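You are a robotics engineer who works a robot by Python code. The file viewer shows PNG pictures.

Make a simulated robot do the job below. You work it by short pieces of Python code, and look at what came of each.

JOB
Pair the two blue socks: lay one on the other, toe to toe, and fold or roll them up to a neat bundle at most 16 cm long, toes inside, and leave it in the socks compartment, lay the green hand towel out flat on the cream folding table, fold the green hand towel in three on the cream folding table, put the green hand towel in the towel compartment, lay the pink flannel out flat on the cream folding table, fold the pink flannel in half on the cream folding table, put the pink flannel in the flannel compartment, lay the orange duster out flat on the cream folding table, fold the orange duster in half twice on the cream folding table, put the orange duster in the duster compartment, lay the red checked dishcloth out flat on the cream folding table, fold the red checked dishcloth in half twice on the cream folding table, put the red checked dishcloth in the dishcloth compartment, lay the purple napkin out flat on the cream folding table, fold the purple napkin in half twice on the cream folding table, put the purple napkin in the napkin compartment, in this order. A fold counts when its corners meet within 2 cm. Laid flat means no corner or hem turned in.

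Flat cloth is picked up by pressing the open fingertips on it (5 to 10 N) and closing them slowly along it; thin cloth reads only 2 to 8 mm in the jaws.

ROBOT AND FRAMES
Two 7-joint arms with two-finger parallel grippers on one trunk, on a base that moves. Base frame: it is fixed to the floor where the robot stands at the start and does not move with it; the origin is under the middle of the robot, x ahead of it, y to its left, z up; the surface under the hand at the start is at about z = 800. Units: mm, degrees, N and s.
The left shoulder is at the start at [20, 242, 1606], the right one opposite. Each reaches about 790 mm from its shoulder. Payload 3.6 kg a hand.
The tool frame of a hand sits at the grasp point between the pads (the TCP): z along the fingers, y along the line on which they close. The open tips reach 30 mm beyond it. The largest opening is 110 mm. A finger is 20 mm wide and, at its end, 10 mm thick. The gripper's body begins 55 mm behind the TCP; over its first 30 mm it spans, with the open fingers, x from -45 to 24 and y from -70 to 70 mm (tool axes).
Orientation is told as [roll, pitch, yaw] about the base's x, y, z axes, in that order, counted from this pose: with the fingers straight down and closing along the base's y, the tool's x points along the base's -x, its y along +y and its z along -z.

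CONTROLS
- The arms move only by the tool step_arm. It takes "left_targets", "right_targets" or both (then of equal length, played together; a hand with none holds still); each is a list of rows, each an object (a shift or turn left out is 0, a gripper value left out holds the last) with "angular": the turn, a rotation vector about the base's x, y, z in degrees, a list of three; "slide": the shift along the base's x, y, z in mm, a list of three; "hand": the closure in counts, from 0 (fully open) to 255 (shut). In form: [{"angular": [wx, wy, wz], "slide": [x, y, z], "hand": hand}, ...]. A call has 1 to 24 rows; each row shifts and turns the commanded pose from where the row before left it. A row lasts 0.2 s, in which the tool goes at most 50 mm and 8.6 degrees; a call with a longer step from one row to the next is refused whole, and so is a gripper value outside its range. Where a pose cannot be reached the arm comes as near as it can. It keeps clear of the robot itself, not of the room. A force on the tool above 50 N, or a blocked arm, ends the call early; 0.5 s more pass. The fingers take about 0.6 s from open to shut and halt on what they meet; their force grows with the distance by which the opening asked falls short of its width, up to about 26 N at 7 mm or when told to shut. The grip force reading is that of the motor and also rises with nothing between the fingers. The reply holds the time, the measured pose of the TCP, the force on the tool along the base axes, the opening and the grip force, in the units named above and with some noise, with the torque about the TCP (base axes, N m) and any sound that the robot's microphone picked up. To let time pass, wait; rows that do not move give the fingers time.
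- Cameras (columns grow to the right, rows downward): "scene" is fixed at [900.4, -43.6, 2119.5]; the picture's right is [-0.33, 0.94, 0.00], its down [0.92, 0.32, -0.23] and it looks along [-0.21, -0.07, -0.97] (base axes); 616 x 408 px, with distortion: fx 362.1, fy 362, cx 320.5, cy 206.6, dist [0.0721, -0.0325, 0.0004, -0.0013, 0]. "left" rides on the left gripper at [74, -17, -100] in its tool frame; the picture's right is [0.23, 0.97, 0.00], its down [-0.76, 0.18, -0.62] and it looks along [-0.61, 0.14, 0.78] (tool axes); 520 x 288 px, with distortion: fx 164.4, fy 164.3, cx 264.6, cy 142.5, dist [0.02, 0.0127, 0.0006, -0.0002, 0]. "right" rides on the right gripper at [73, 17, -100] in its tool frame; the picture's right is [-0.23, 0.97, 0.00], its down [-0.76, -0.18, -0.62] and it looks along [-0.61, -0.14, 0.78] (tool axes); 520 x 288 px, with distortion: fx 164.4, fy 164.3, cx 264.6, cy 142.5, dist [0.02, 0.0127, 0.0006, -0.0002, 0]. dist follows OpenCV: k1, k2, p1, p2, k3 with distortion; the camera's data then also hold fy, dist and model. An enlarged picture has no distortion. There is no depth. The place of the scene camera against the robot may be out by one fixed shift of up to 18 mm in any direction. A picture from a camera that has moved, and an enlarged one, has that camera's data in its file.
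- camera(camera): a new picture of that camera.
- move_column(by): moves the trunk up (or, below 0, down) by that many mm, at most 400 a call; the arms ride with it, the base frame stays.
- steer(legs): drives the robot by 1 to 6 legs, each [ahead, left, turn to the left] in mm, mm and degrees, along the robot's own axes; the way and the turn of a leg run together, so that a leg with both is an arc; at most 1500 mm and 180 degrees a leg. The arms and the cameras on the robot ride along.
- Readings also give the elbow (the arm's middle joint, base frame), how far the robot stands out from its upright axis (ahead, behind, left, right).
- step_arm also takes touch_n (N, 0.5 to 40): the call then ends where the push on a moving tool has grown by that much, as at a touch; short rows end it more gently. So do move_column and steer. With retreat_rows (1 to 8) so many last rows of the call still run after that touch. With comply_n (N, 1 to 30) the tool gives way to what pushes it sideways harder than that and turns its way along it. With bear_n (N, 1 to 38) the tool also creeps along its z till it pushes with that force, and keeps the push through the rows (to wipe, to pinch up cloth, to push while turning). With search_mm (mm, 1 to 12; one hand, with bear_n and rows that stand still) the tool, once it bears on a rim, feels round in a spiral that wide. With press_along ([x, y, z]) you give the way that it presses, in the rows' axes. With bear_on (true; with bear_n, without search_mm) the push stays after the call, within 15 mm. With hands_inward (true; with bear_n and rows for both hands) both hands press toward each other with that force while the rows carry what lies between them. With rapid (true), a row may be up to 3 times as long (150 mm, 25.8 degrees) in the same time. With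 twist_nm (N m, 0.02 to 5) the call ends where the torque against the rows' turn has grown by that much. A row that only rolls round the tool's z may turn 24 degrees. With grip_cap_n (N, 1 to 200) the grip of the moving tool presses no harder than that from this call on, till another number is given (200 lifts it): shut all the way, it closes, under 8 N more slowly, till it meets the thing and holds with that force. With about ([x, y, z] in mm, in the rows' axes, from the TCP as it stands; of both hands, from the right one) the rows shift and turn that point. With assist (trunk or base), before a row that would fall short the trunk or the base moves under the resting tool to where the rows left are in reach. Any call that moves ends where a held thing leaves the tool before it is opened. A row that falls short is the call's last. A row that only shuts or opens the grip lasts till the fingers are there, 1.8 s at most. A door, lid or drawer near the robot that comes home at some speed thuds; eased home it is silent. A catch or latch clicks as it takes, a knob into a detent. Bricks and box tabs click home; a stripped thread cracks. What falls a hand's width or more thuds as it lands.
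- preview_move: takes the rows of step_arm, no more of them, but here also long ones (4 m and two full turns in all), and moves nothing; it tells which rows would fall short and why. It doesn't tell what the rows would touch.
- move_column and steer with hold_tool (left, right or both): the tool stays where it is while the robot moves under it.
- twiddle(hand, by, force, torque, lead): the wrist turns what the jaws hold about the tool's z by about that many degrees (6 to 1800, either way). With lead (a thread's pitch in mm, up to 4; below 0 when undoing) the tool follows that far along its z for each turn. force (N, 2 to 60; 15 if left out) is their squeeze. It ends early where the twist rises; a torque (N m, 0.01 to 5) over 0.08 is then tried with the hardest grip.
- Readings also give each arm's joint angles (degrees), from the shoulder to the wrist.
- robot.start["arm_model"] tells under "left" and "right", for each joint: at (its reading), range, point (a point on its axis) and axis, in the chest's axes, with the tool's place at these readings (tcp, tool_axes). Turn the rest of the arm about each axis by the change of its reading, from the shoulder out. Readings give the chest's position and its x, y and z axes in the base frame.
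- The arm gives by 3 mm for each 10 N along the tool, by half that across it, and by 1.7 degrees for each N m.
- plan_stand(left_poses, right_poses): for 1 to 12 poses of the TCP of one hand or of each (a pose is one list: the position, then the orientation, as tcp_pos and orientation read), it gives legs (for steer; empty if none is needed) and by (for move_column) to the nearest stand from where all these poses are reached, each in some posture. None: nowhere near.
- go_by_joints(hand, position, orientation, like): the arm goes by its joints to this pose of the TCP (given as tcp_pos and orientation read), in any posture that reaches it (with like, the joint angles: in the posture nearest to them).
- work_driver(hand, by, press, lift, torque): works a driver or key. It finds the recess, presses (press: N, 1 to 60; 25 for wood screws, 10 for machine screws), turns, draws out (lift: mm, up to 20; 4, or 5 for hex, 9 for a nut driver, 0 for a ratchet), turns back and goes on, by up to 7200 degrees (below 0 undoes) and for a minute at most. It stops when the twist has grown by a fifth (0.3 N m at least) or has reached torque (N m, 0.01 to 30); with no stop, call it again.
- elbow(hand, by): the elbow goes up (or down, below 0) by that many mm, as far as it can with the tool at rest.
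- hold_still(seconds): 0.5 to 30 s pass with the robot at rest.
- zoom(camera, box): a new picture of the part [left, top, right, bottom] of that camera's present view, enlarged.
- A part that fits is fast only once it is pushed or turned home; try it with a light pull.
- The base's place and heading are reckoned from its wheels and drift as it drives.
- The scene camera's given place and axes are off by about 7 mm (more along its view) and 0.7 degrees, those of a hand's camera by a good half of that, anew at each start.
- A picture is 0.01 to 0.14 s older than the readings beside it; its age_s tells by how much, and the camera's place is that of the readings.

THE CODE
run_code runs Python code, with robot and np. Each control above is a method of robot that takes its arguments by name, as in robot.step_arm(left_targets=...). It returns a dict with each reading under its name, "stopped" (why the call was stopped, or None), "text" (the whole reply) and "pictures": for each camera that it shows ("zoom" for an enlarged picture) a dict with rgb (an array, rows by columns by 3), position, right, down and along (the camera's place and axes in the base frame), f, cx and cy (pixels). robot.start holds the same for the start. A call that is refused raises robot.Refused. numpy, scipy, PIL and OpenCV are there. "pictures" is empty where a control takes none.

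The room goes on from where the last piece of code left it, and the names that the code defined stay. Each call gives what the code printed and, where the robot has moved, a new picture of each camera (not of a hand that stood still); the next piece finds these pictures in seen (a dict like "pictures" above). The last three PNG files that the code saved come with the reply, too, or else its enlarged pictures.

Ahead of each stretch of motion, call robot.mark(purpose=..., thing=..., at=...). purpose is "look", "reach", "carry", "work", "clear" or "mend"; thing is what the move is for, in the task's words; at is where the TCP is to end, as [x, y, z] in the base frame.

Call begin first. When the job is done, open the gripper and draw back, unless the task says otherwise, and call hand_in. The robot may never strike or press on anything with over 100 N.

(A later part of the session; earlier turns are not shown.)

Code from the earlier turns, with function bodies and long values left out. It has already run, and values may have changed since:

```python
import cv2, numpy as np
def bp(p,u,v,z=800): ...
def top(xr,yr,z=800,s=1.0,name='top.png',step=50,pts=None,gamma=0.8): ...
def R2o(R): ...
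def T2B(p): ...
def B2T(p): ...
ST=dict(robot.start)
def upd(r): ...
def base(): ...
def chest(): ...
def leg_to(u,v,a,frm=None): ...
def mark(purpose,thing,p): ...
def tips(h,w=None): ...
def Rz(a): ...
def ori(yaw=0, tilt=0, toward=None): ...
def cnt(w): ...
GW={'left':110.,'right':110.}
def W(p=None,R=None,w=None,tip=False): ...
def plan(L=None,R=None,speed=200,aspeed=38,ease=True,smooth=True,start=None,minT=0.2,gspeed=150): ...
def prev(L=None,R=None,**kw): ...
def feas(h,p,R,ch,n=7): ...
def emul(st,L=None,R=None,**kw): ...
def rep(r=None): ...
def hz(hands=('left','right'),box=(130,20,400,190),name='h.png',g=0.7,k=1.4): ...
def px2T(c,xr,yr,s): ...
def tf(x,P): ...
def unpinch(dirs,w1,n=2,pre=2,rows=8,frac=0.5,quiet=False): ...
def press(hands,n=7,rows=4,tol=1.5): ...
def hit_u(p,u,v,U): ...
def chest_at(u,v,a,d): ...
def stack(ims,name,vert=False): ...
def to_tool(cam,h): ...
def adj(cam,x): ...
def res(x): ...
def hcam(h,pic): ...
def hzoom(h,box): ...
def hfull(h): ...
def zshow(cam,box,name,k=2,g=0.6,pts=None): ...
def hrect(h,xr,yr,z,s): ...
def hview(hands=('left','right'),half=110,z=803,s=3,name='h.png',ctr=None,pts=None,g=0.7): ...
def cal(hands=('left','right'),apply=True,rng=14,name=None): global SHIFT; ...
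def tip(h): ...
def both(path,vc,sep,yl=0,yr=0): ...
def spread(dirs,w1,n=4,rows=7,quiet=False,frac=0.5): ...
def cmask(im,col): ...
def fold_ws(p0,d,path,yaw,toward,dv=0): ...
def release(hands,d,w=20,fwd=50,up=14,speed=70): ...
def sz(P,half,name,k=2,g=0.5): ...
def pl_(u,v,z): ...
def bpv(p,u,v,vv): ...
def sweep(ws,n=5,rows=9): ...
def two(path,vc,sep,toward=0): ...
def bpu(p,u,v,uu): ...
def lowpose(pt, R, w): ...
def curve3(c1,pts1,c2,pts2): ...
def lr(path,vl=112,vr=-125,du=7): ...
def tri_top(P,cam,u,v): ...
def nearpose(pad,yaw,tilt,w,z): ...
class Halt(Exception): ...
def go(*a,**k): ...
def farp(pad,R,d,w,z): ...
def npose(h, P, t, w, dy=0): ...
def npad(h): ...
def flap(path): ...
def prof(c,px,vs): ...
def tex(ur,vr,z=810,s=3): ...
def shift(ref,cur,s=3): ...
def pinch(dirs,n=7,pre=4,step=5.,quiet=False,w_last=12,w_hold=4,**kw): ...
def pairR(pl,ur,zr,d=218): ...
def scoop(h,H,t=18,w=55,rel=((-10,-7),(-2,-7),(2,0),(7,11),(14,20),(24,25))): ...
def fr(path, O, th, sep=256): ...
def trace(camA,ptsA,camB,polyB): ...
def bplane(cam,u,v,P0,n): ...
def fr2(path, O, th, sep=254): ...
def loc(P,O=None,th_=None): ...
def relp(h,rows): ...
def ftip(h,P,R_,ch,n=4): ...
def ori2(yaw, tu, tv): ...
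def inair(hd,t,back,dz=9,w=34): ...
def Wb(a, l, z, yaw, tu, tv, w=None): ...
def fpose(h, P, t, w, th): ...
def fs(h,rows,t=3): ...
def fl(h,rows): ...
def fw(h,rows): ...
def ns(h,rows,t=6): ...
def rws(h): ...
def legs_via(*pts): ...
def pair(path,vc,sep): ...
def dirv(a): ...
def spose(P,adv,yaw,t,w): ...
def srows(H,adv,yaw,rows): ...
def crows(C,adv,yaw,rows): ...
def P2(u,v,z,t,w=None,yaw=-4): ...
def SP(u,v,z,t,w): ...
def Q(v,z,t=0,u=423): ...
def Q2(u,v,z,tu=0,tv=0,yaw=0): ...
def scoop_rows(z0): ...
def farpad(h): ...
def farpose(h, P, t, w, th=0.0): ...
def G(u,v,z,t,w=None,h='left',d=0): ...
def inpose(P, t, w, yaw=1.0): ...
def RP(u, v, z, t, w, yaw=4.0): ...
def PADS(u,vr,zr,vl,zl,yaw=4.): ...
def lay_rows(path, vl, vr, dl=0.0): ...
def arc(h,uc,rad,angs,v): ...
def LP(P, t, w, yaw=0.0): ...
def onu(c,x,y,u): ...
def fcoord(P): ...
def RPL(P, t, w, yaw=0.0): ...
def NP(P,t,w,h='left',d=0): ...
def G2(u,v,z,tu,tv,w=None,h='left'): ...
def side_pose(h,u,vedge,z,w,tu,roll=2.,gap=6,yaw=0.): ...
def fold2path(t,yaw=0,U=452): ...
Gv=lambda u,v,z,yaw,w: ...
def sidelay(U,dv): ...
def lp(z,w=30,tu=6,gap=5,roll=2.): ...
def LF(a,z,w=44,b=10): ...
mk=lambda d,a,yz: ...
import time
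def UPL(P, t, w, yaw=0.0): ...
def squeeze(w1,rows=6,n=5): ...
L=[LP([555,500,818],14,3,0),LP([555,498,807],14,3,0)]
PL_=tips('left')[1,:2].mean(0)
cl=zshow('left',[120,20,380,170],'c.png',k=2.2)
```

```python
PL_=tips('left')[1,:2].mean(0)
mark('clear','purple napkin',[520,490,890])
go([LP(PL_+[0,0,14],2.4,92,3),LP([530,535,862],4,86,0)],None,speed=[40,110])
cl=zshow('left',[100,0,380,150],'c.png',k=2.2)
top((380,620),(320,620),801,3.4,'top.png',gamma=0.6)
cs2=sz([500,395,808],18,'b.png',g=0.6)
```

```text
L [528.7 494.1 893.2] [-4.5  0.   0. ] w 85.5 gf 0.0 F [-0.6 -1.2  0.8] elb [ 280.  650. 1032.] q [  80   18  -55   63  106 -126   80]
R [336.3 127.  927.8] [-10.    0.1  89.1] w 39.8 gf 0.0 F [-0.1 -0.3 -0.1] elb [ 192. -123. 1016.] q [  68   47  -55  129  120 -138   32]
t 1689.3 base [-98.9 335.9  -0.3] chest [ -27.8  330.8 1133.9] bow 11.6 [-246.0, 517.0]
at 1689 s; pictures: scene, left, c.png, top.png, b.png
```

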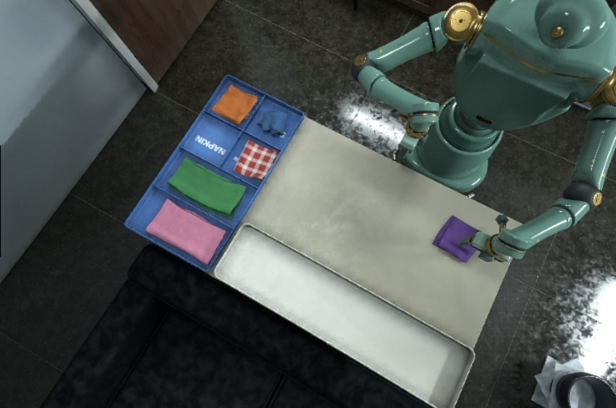

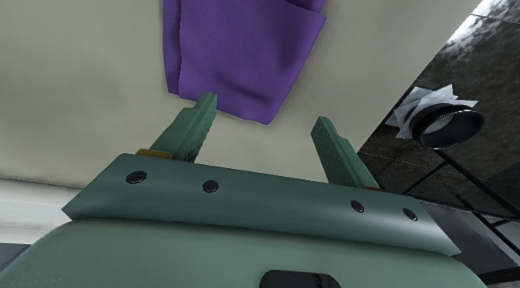

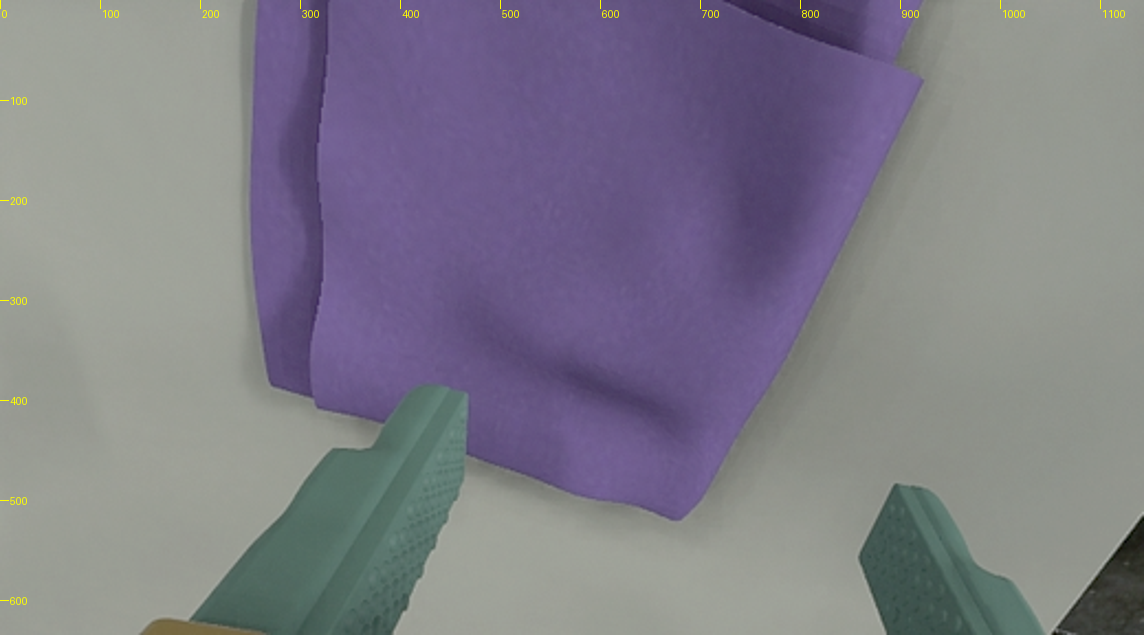

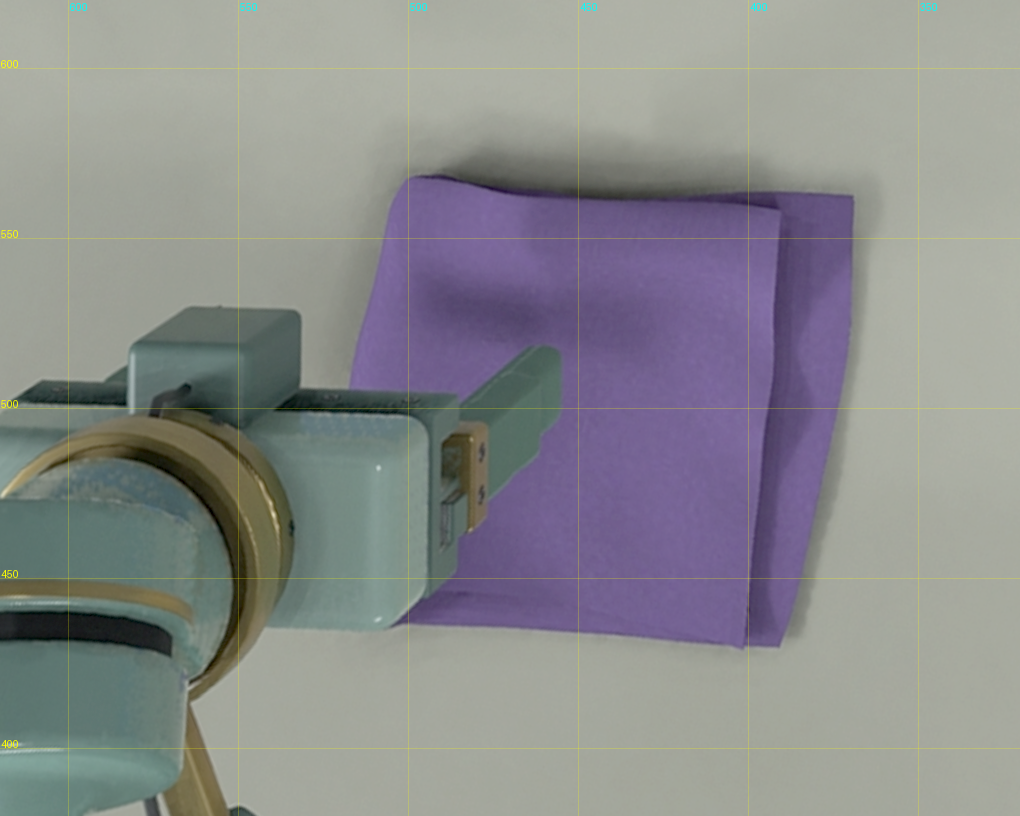

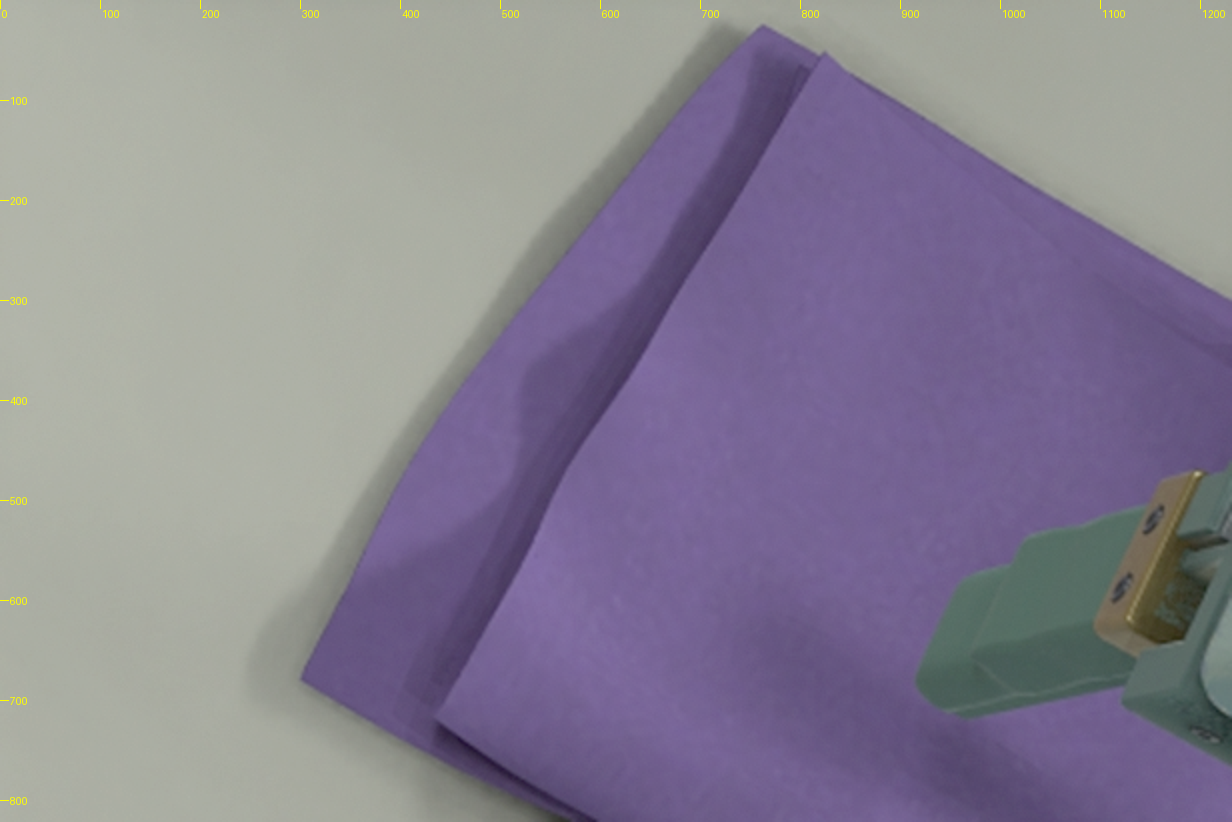

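```python
print(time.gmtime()[3:5])
print(tri_top([558,390.5,801],cl,316,407),tri_top([562,369,801],cl,272,385))
V=441
print(prev([Gv(480,450,830,0,68),Gv(480,450,803,0,68),Gv(356,450,803,0,68),Gv(356,450,822,0,68),G(340,V,856,20,56),G(318,V,846,44,54),NP([288,V,790],68,56),NP([292,V,776],72,56),NP([338,V,775],72,56)])[1][:300])
U=609;dv=-626
lay=[P2(U-60,dv+120,990,0,None,0),P2(U,dv-24,990,0,None,0),P2(U,dv-24,920,5,None,0),P2(U,dv+6,912,20,None,0),P2(U,dv+44,893,33,None,0),P2(U,dv+78,866,40,None,0),P2(U,dv+100,840,42,None,0),P2(U,dv+113,818,42,None,0),LP([U,dv+146,818],22,32),LP([U,dv+150,870],16,32)]
for st in [(30,-620,0,480),(30,-660,0,480),(40,-680,0,480),(20,-700,0,480),(50,-720,0,480),(60,-760,0,480)]:
    print(st,round(np.hypot(st[0]-390,st[1]+443)),emul(st,lay)[:150])
```

```text
(15, 22)
(array([560.7, 388.6, 810.5]), 0.3) (array([562.5, 370. , 800. ]), 1.1)
left hand would fall short: row 13, 14 (row 13: the arm would meet the robot's body; short by 9.0 mm and 5.0 degrees; another posture of the arm reaches the last pose; with assist the robot looks for a place from which the rows are in reach)
(30, -620, 0, 480) 401 ok
(30, -660, 0, 480) 420 ok
(40, -680, 0, 480) 423 ok
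(20, -700, 0, 480) 450 ok
(50, -720, 0, 480) 439 ok
(60, -760, 0, 480) 458 ok
at 1689 s; pictures: scene
```

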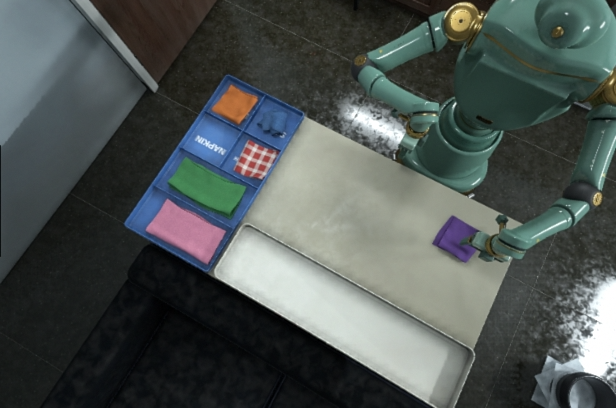

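```python
mark('reach','purple napkin',[478,450,836])
r=upd(robot.steer(legs=[leg_to(-135,334,0,frm=base())]));rep(r)
V=441
print(prev([Gv(480,450,830,0,68),Gv(480,450,803,0,68),Gv(356,450,803,0,68),Gv(356,450,822,0,68),G(340,V,856,20,56),G(318,V,846,44,54),NP([288,V,790],68,56),NP([292,V,776],72,56),NP([338,V,775],72,56)])[1][:300])
go([Gv(478,450,832,0,68)],None,speed=100)
cl=zshow('left',[100,0,400,170],'c.png',k=2.2)
```

```text
L [491.7 495.  892.5] [-4.5  0.   0.5] w 85.5 gf 0.0 F [-0.4 -0.2  0. ] elb [ 243.  651. 1032.] q [  80   18  -55   63  106 -126   80]
R [299.9 126.4 926.4] [-10.1   0.1  89.4] w 39.8 gf 0.0 F [ 0.1  0.4 -0.2] elb [ 157. -124. 1018.] q [  68   47  -55  129  120 -138   32]
t 1690.7 base [-136.   328.1    0.1] chest [ -64.4  329.7 1133.3] bow 11.6 [-246.0, 517.0]
every row is in reach
L [478.4 449.9 863.5] [-0.1  0.2 -0.1] w 67.4 gf 0.1 F [0.5 0.2 0.2] elb [ 247.  615. 1016.] q [  78   13  -59   63  102 -124   84]
R [299.6 126.3 926.7] [-10.1   0.1  89.4] w 39.8 gf 0.1 F [-0.1 -0.5  0. ] elb [ 157. -121. 1019.] q [  68   47  -55  129  120 -138   32]
t 1692.1 base [-135.9  328.1    0.1] chest [ -64.7  329.6 1133.4] bow 11.6 [-246.0, 517.0]
at 1692 s; pictures: scene, right, left, c.png
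```

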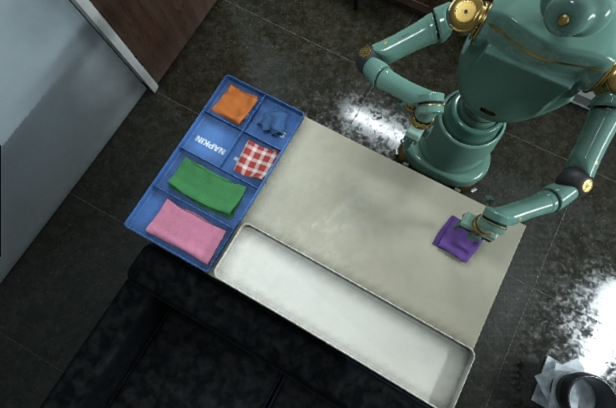

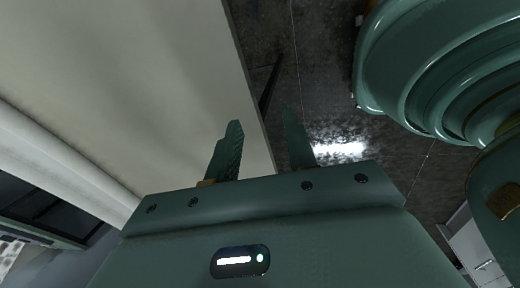

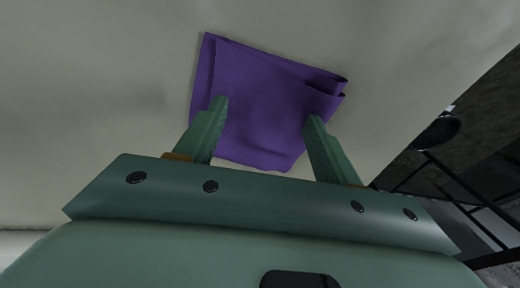

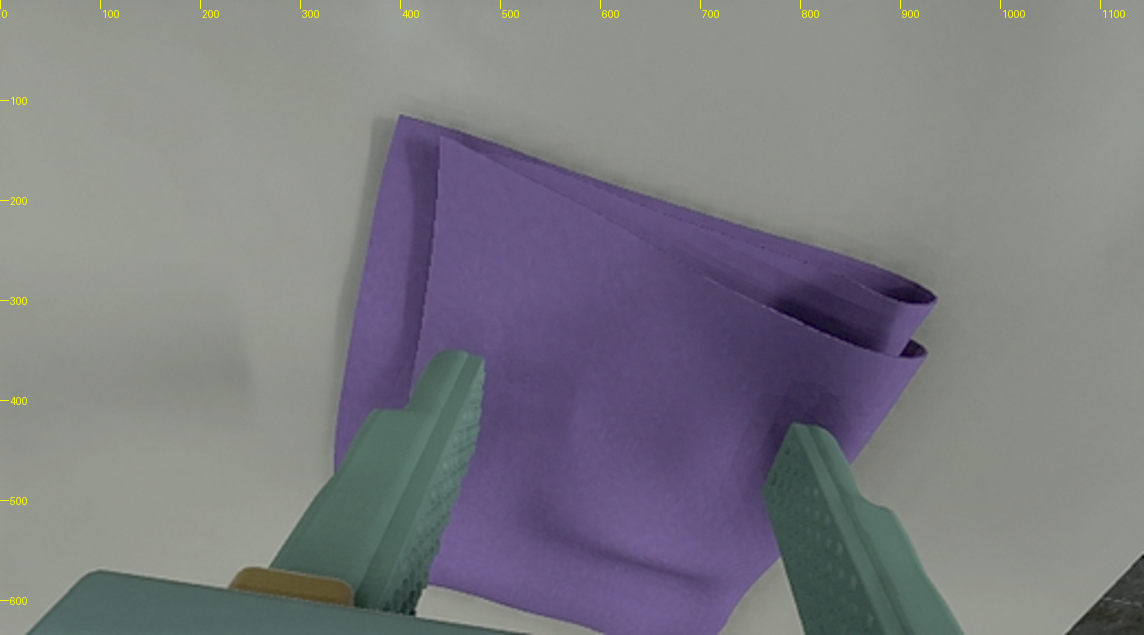

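```python
print([bp(cl,*p,z).round(0).tolist() for p,z in [((400,116),805),((440,137),808),((600,215),808),((600,182),803),((937,298),812),((927,354),812)]])
mark('work','purple napkin',[352,451,833])
go([Gv(479,451,808,0,68)],None,speed=60,quiet=True)
r=upd(robot.step_arm(left_targets=[{'slide':[0,0,0]}]*4,bear_n=3.5));print(tip('left'),B2T(ST['left_contact_force']))
N=10;wts=np.array([.5,1,1,1,1,1,1,1,1,.5]);wts/=wts.sum()
r=upd(robot.step_arm(left_targets=[{'slide':[float(x) for x in T2B(np.array([-122*w,0,0]))]} for w in wts],bear_n=3.5));rep(r)
cl=zshow('left',[100,0,400,170],'c.png',k=2.2)
top((280,500),(320,620),801,3.4,'top.png',gamma=0.6);
```

```text
[[432.0, 391.0, 805.0], [433.0, 400.0, 808.0], [440.0, 435.0, 808.0], [435.0, 434.0, 803.0], [439.0, 516.0, 812.0], [452.0, 520.0, 812.0]]
[478.7 450.3 803. ] [-0.  -0.5  2.8]
L [356.3 450.8 833. ] [ 0.1 -0.4  0. ] w 67.4 gf 0.1 F [ 1.4 -0.5  3.4] elb [207. 696. 983.] q [  69   28  -67  100  106 -124  107]
R [299.4 126.3 926.8] [-10.1   0.1  89.4] w 39.8 gf 0.1 F [1.  0.5 0.3] elb [ 156. -125. 1020.] q [  68   47  -55  129  120 -138   32]
t 1696.9 base [-135.9  328.1    0.1] chest [ -62.7  330.6 1132.4] bow 11.6 [-246.0, 517.0]
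at 1697 s; pictures: scene, left, c.png, top.png
```

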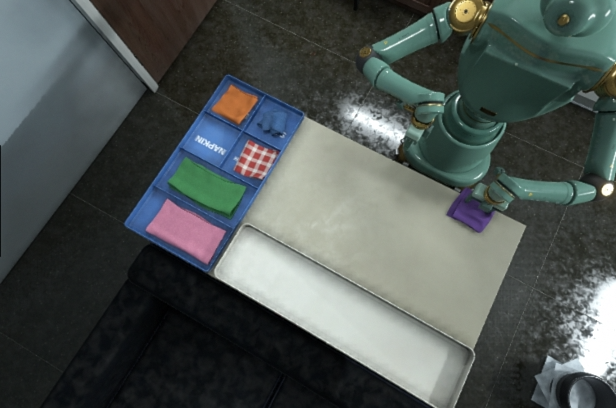

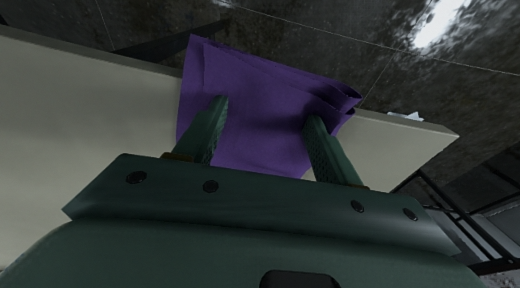

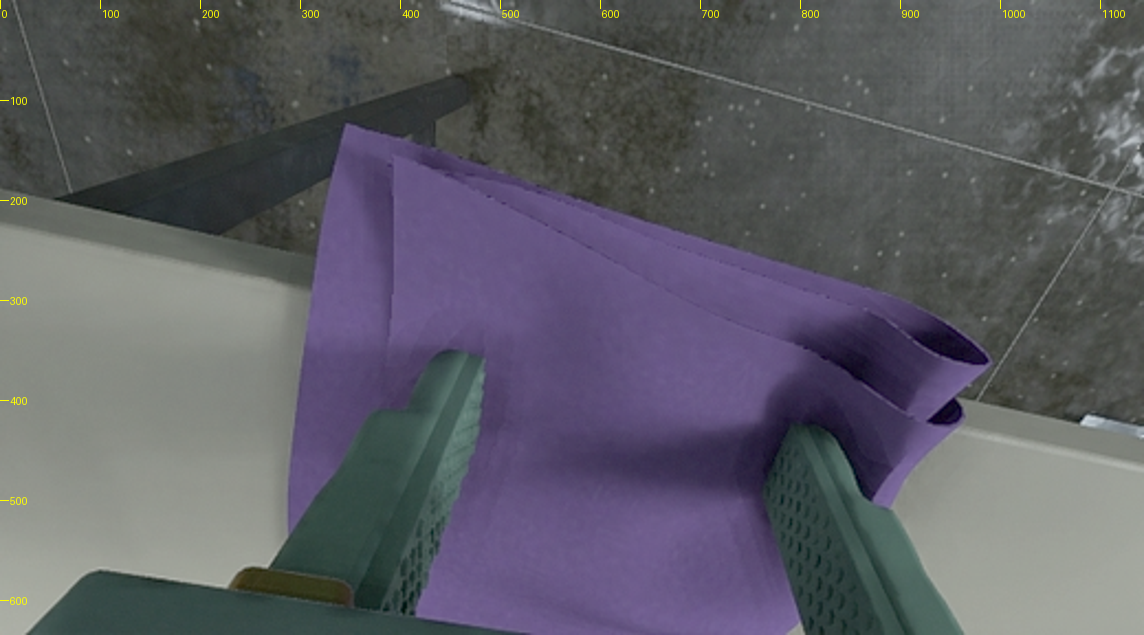

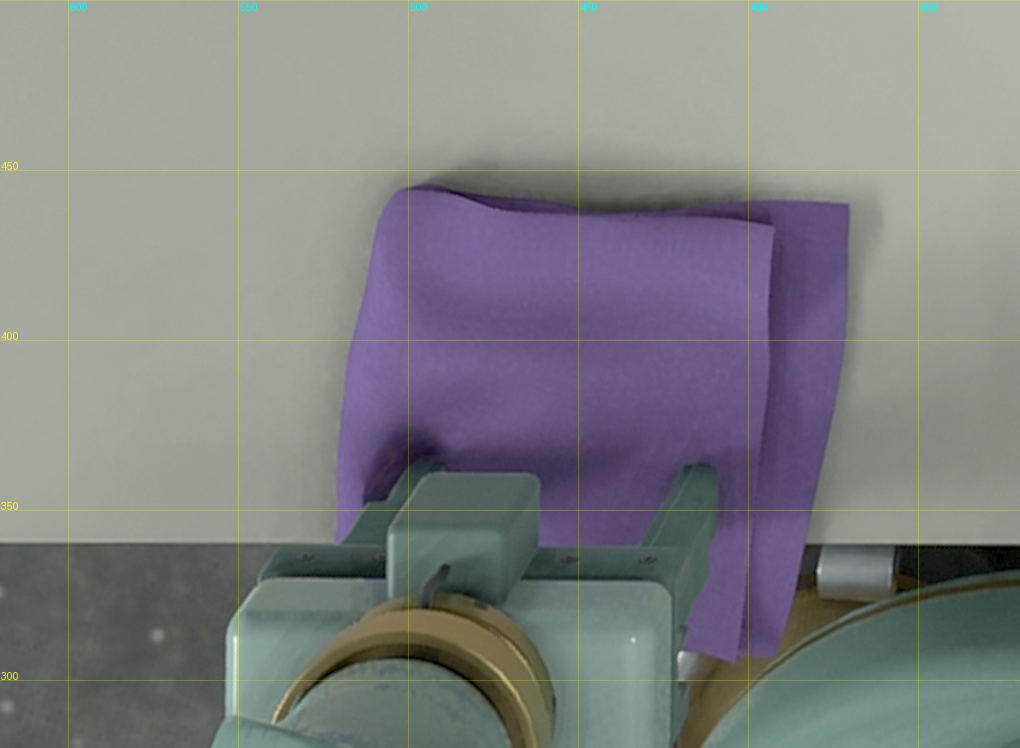

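```python
print([bp(cl,*p,801).round(1).tolist() for p in [(5,224),(300,286),(975,432),(1135,467)]],[bp(cl,*p,783).round(1).tolist() for p in [(5,190),(300,253),(975,402),(1135,440)]])
p=tip('left');V=436
L=[Gv(p[0],p[1],822,0,68),W([338,446,856],ori(-45,16,0),60,tip=True),G(312,V,846,44,56),NP([284,V,792],66,58),NP([286,V,770],71,58)]
print(prev(L+[NP([338,V,770],71,58)])[1][:300])
mark('reach','purple napkin',L[-1][0])
go(L,None,speed=[70,130,130,130,90])
cl=zshow('left',[150,30,400,170],'c.png',k=2.2)
top((280,500),(320,620),801,3.4,'top.png',gamma=0.6);
```

```text
[[341.4, 325.2, 801.0], [340.9, 377.8, 801.0], [340.5, 527.0, 801.0], [340.5, 570.1, 801.0]] [[341.8, 312.6, 783.0], [341.1, 370.9, 783.0], [340.2, 535.6, 783.0], [340.7, 583.6, 783.0]]
every row is in reach
L [267.5 437.  804.7] [ 70.9   0.  -90. ] w 57.8 gf 0.0 F [0.1 0.  0. ] elb [139. 715. 922.] q [  55   32 -108  126    8 -126   55]
R [299.5 126.5 926.9] [-10.1   0.1  89.4] w 39.8 gf 0.0 F [-1.  -0.4  0.5] elb [ 156. -125. 1020.] q [  68   47  -55  129  120 -138   32]
t 1701.5 base [-135.9  328.1    0.1] chest [ -62.7  330.8 1132.5] bow 11.6 [-246.0, 517.0]
at 1702 s; pictures: scene, left, c.png, top.png
```

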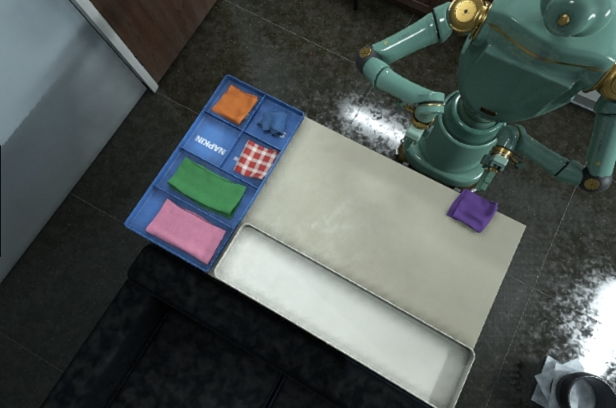

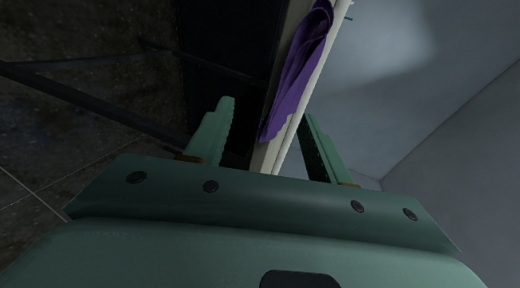

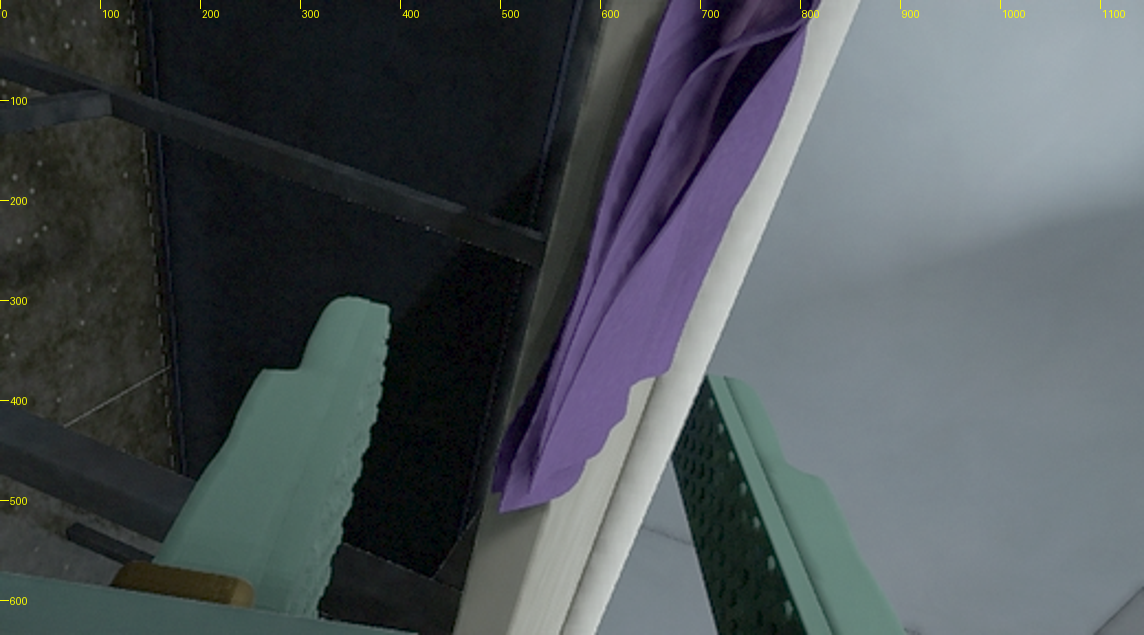

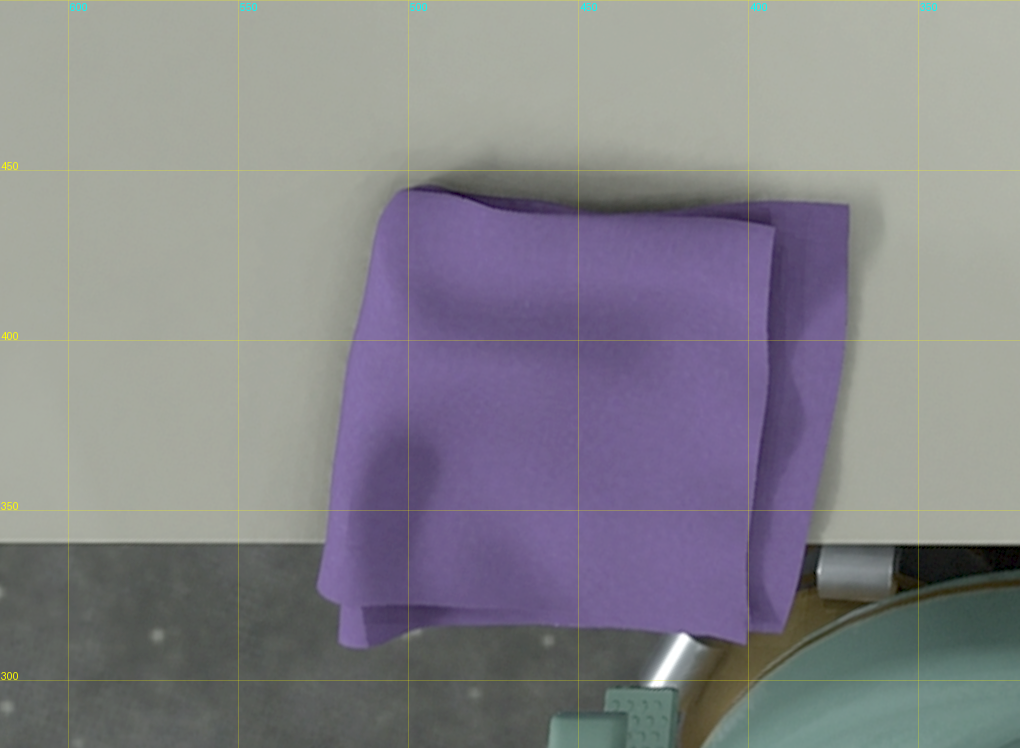

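```python
L=[NP([336.5,V,770],71,58),NP([335,V,784],71,46),NP([336,V,796],71,30),NP([337.5,V,801.5],71,18)]
mark('reach','purple napkin',L[-1][0])
go(L[:1],None,speed=80,quiet=True)
go(L[1:],None,speed=45)
print(tips('left')[:,:2].mean(1))
cl=zshow('left',[200,30,360,150],'c.png',k=2.2)
top((280,500),(320,620),801,3.4,'top.png',gamma=0.6);
```

```text
L [311.8 436.  820.2] [ 70.8   0.  -90. ] w 17.7 gf 0.0 F [0.  1.1 0.7] elb [166. 712. 949.] q [  63   32 -106  124   13 -120   53]
R [299.5 126.5 926.8] [-10.1   0.1  89.4] w 39.8 gf 0.1 F [-0.  -0.4 -0.5] elb [ 162. -123. 1017.] q [  68   47  -55  129  120 -138   32]
t 1704.1 base [-135.9  328.1    0.1] chest [ -64.1  330.6 1134.2] bow 11.6 [-246.0, 517.0]
[[337.2 436.  802. ]
 [343.  436.  818.7]]
at 1704 s; pictures: scene, left, c.png, top.png
```

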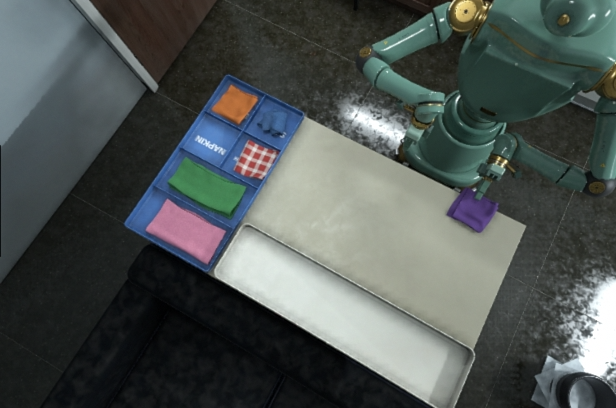

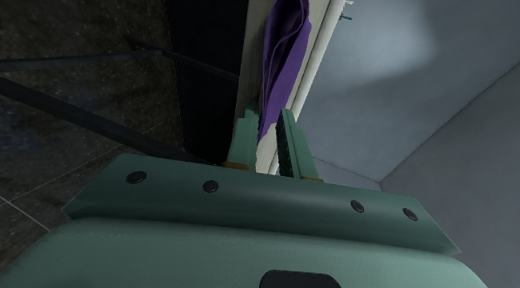

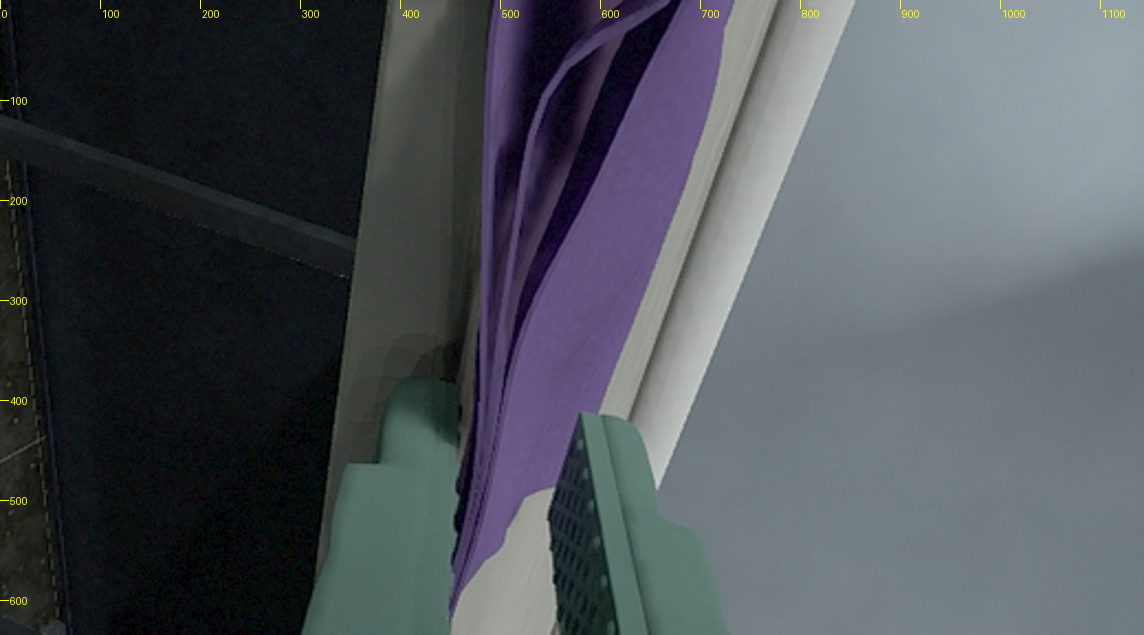

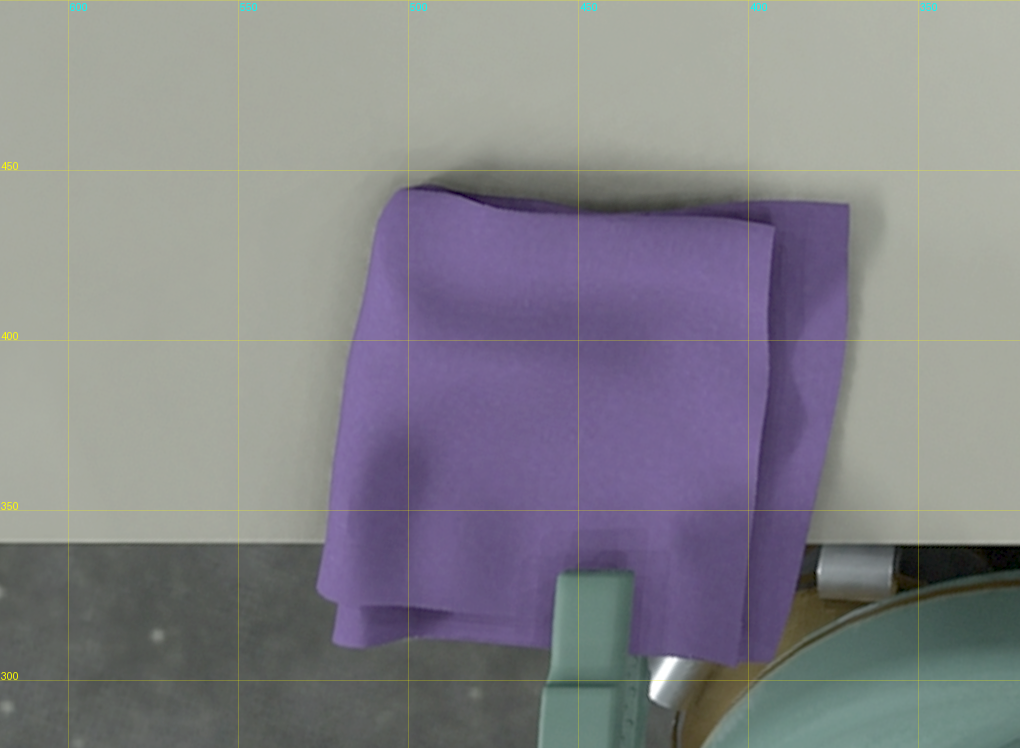

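```python
s=[float(x) for x in T2B(np.array([-0.33,0,-0.95])*2.8)]
r=upd(robot.step_arm(left_targets=[{'hand':cnt(9),'slide':s},{'hand':255,'slide':s},{'hand':255},{'hand':255}]));GW['left']=0;rep(r)
print(tip('left'))
cl=zshow('left',[200,30,360,150],'c.png',k=2.2)
top((280,500),(320,620),801,3.4,'top.png',gamma=0.6);
```

```text
L [311.4 434.6 815.5] [ 71.4   0.4 -89.9] w 3.3 gf 25.6 F [ 0.7 -0.8  0.9] elb [163. 714. 946.] q [  62   32 -107  123   12 -120   53]
R [299.5 126.4 926.8] [-10.1   0.1  89.4] w 39.8 gf 0.1 F [ 0.5 -0.1  0.4] elb [ 155. -122. 1019.] q [  68   47  -55  129  120 -138   32]
t 1705.0 base [-135.9  328.1    0.1] chest [ -64.1  330.6 1134.2] bow 11.6 [-246.0, 517.0]
[339.8 434.7 805.9]
at 1705 s; pictures: scene, left, c.png, top.png
```

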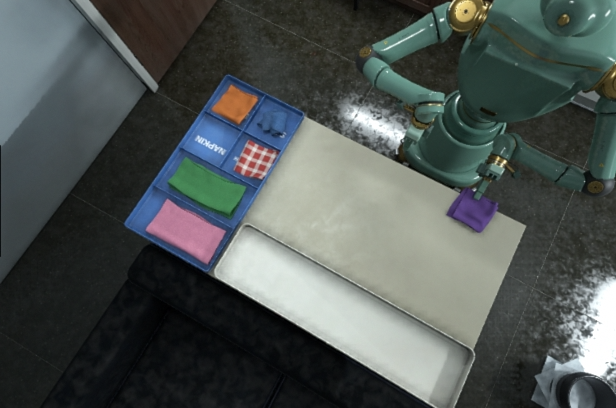

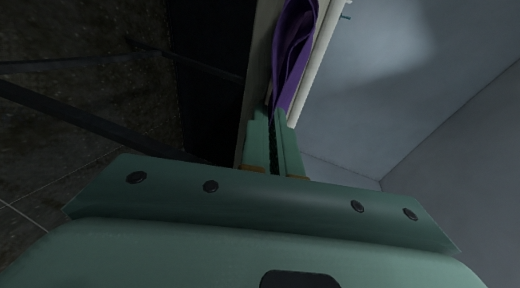

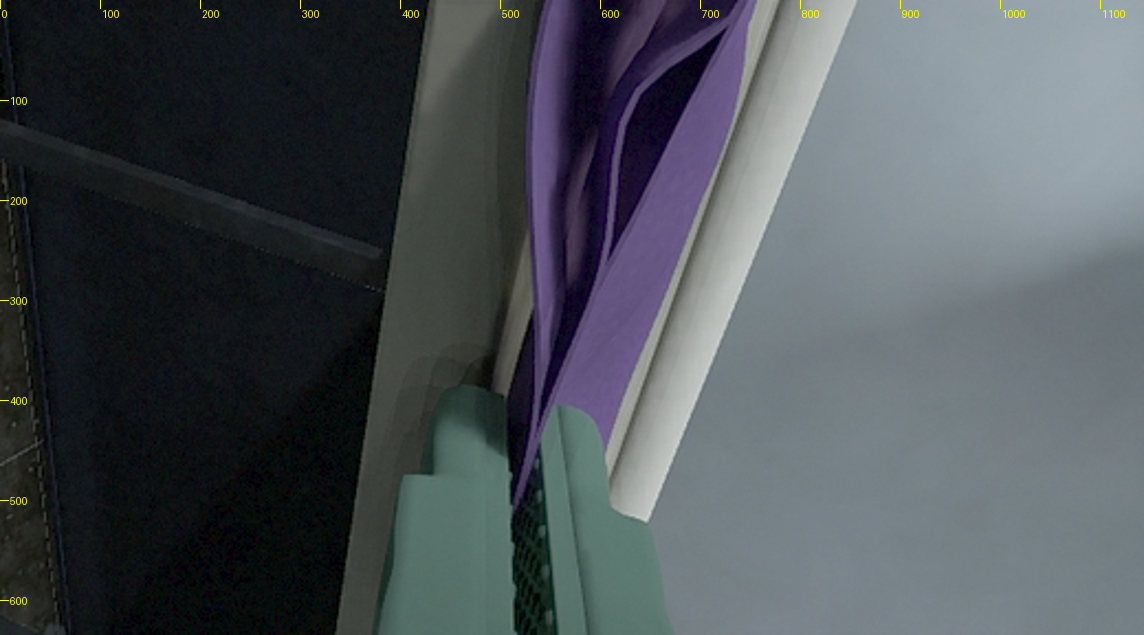

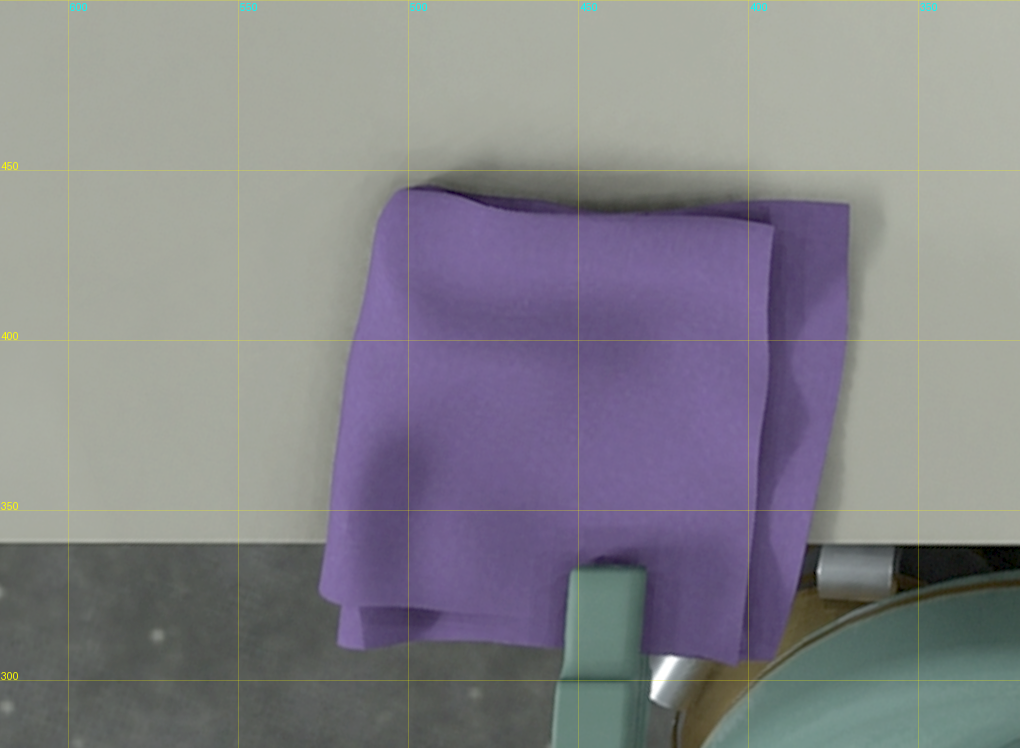

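```python
V=435
L=[G(360,V,832,62),G(393,V,880,42),G(422,V,924,20),W([430,415,962],ori(-60,8,20),tip=True),W([424,380,982],ori(-25,3,0),tip=True),P2(416,345,990,0,None,0)]
print(prev(L,None)[1][:200])
mark('carry','purple napkin',P2(610,-513,818,42,None,0)[0])
try: go(L,None,speed=120)
except Halt as ex: print('halt',ex)
cl=zshow('left',[150,30,400,190],'c.png',k=2.2)
cs=sz([416,345,940],22,'a.png',g=0.6)
cr=zshow('right',[0,0,520,288],'b.png',k=2)
```

```text
every row is in reach
L [ 416.1  345.2 1021.2] [-0.4 -0.2  0.3] w 3.2 gf 25.9 F [-0.1  0.8  0.7] elb [ 260.  590. 1198.] q [ 115    9  -95   73  139 -110   99]
R [299.6 126.4 926.8] [-10.1   0.1  89.4] w 39.8 gf 0.0 F [ 0.9 -0.4 -1. ] elb [ 155. -120. 1019.] q [  69   47  -55  129  120 -138   32]
t 1709.6 base [-135.9  328.1    0.1] chest [ -64.   330.5 1133.9] bow 11.6 [-246.0, 517.0]
at 1710 s; pictures: scene, left, c.png, a.png, b.png
```

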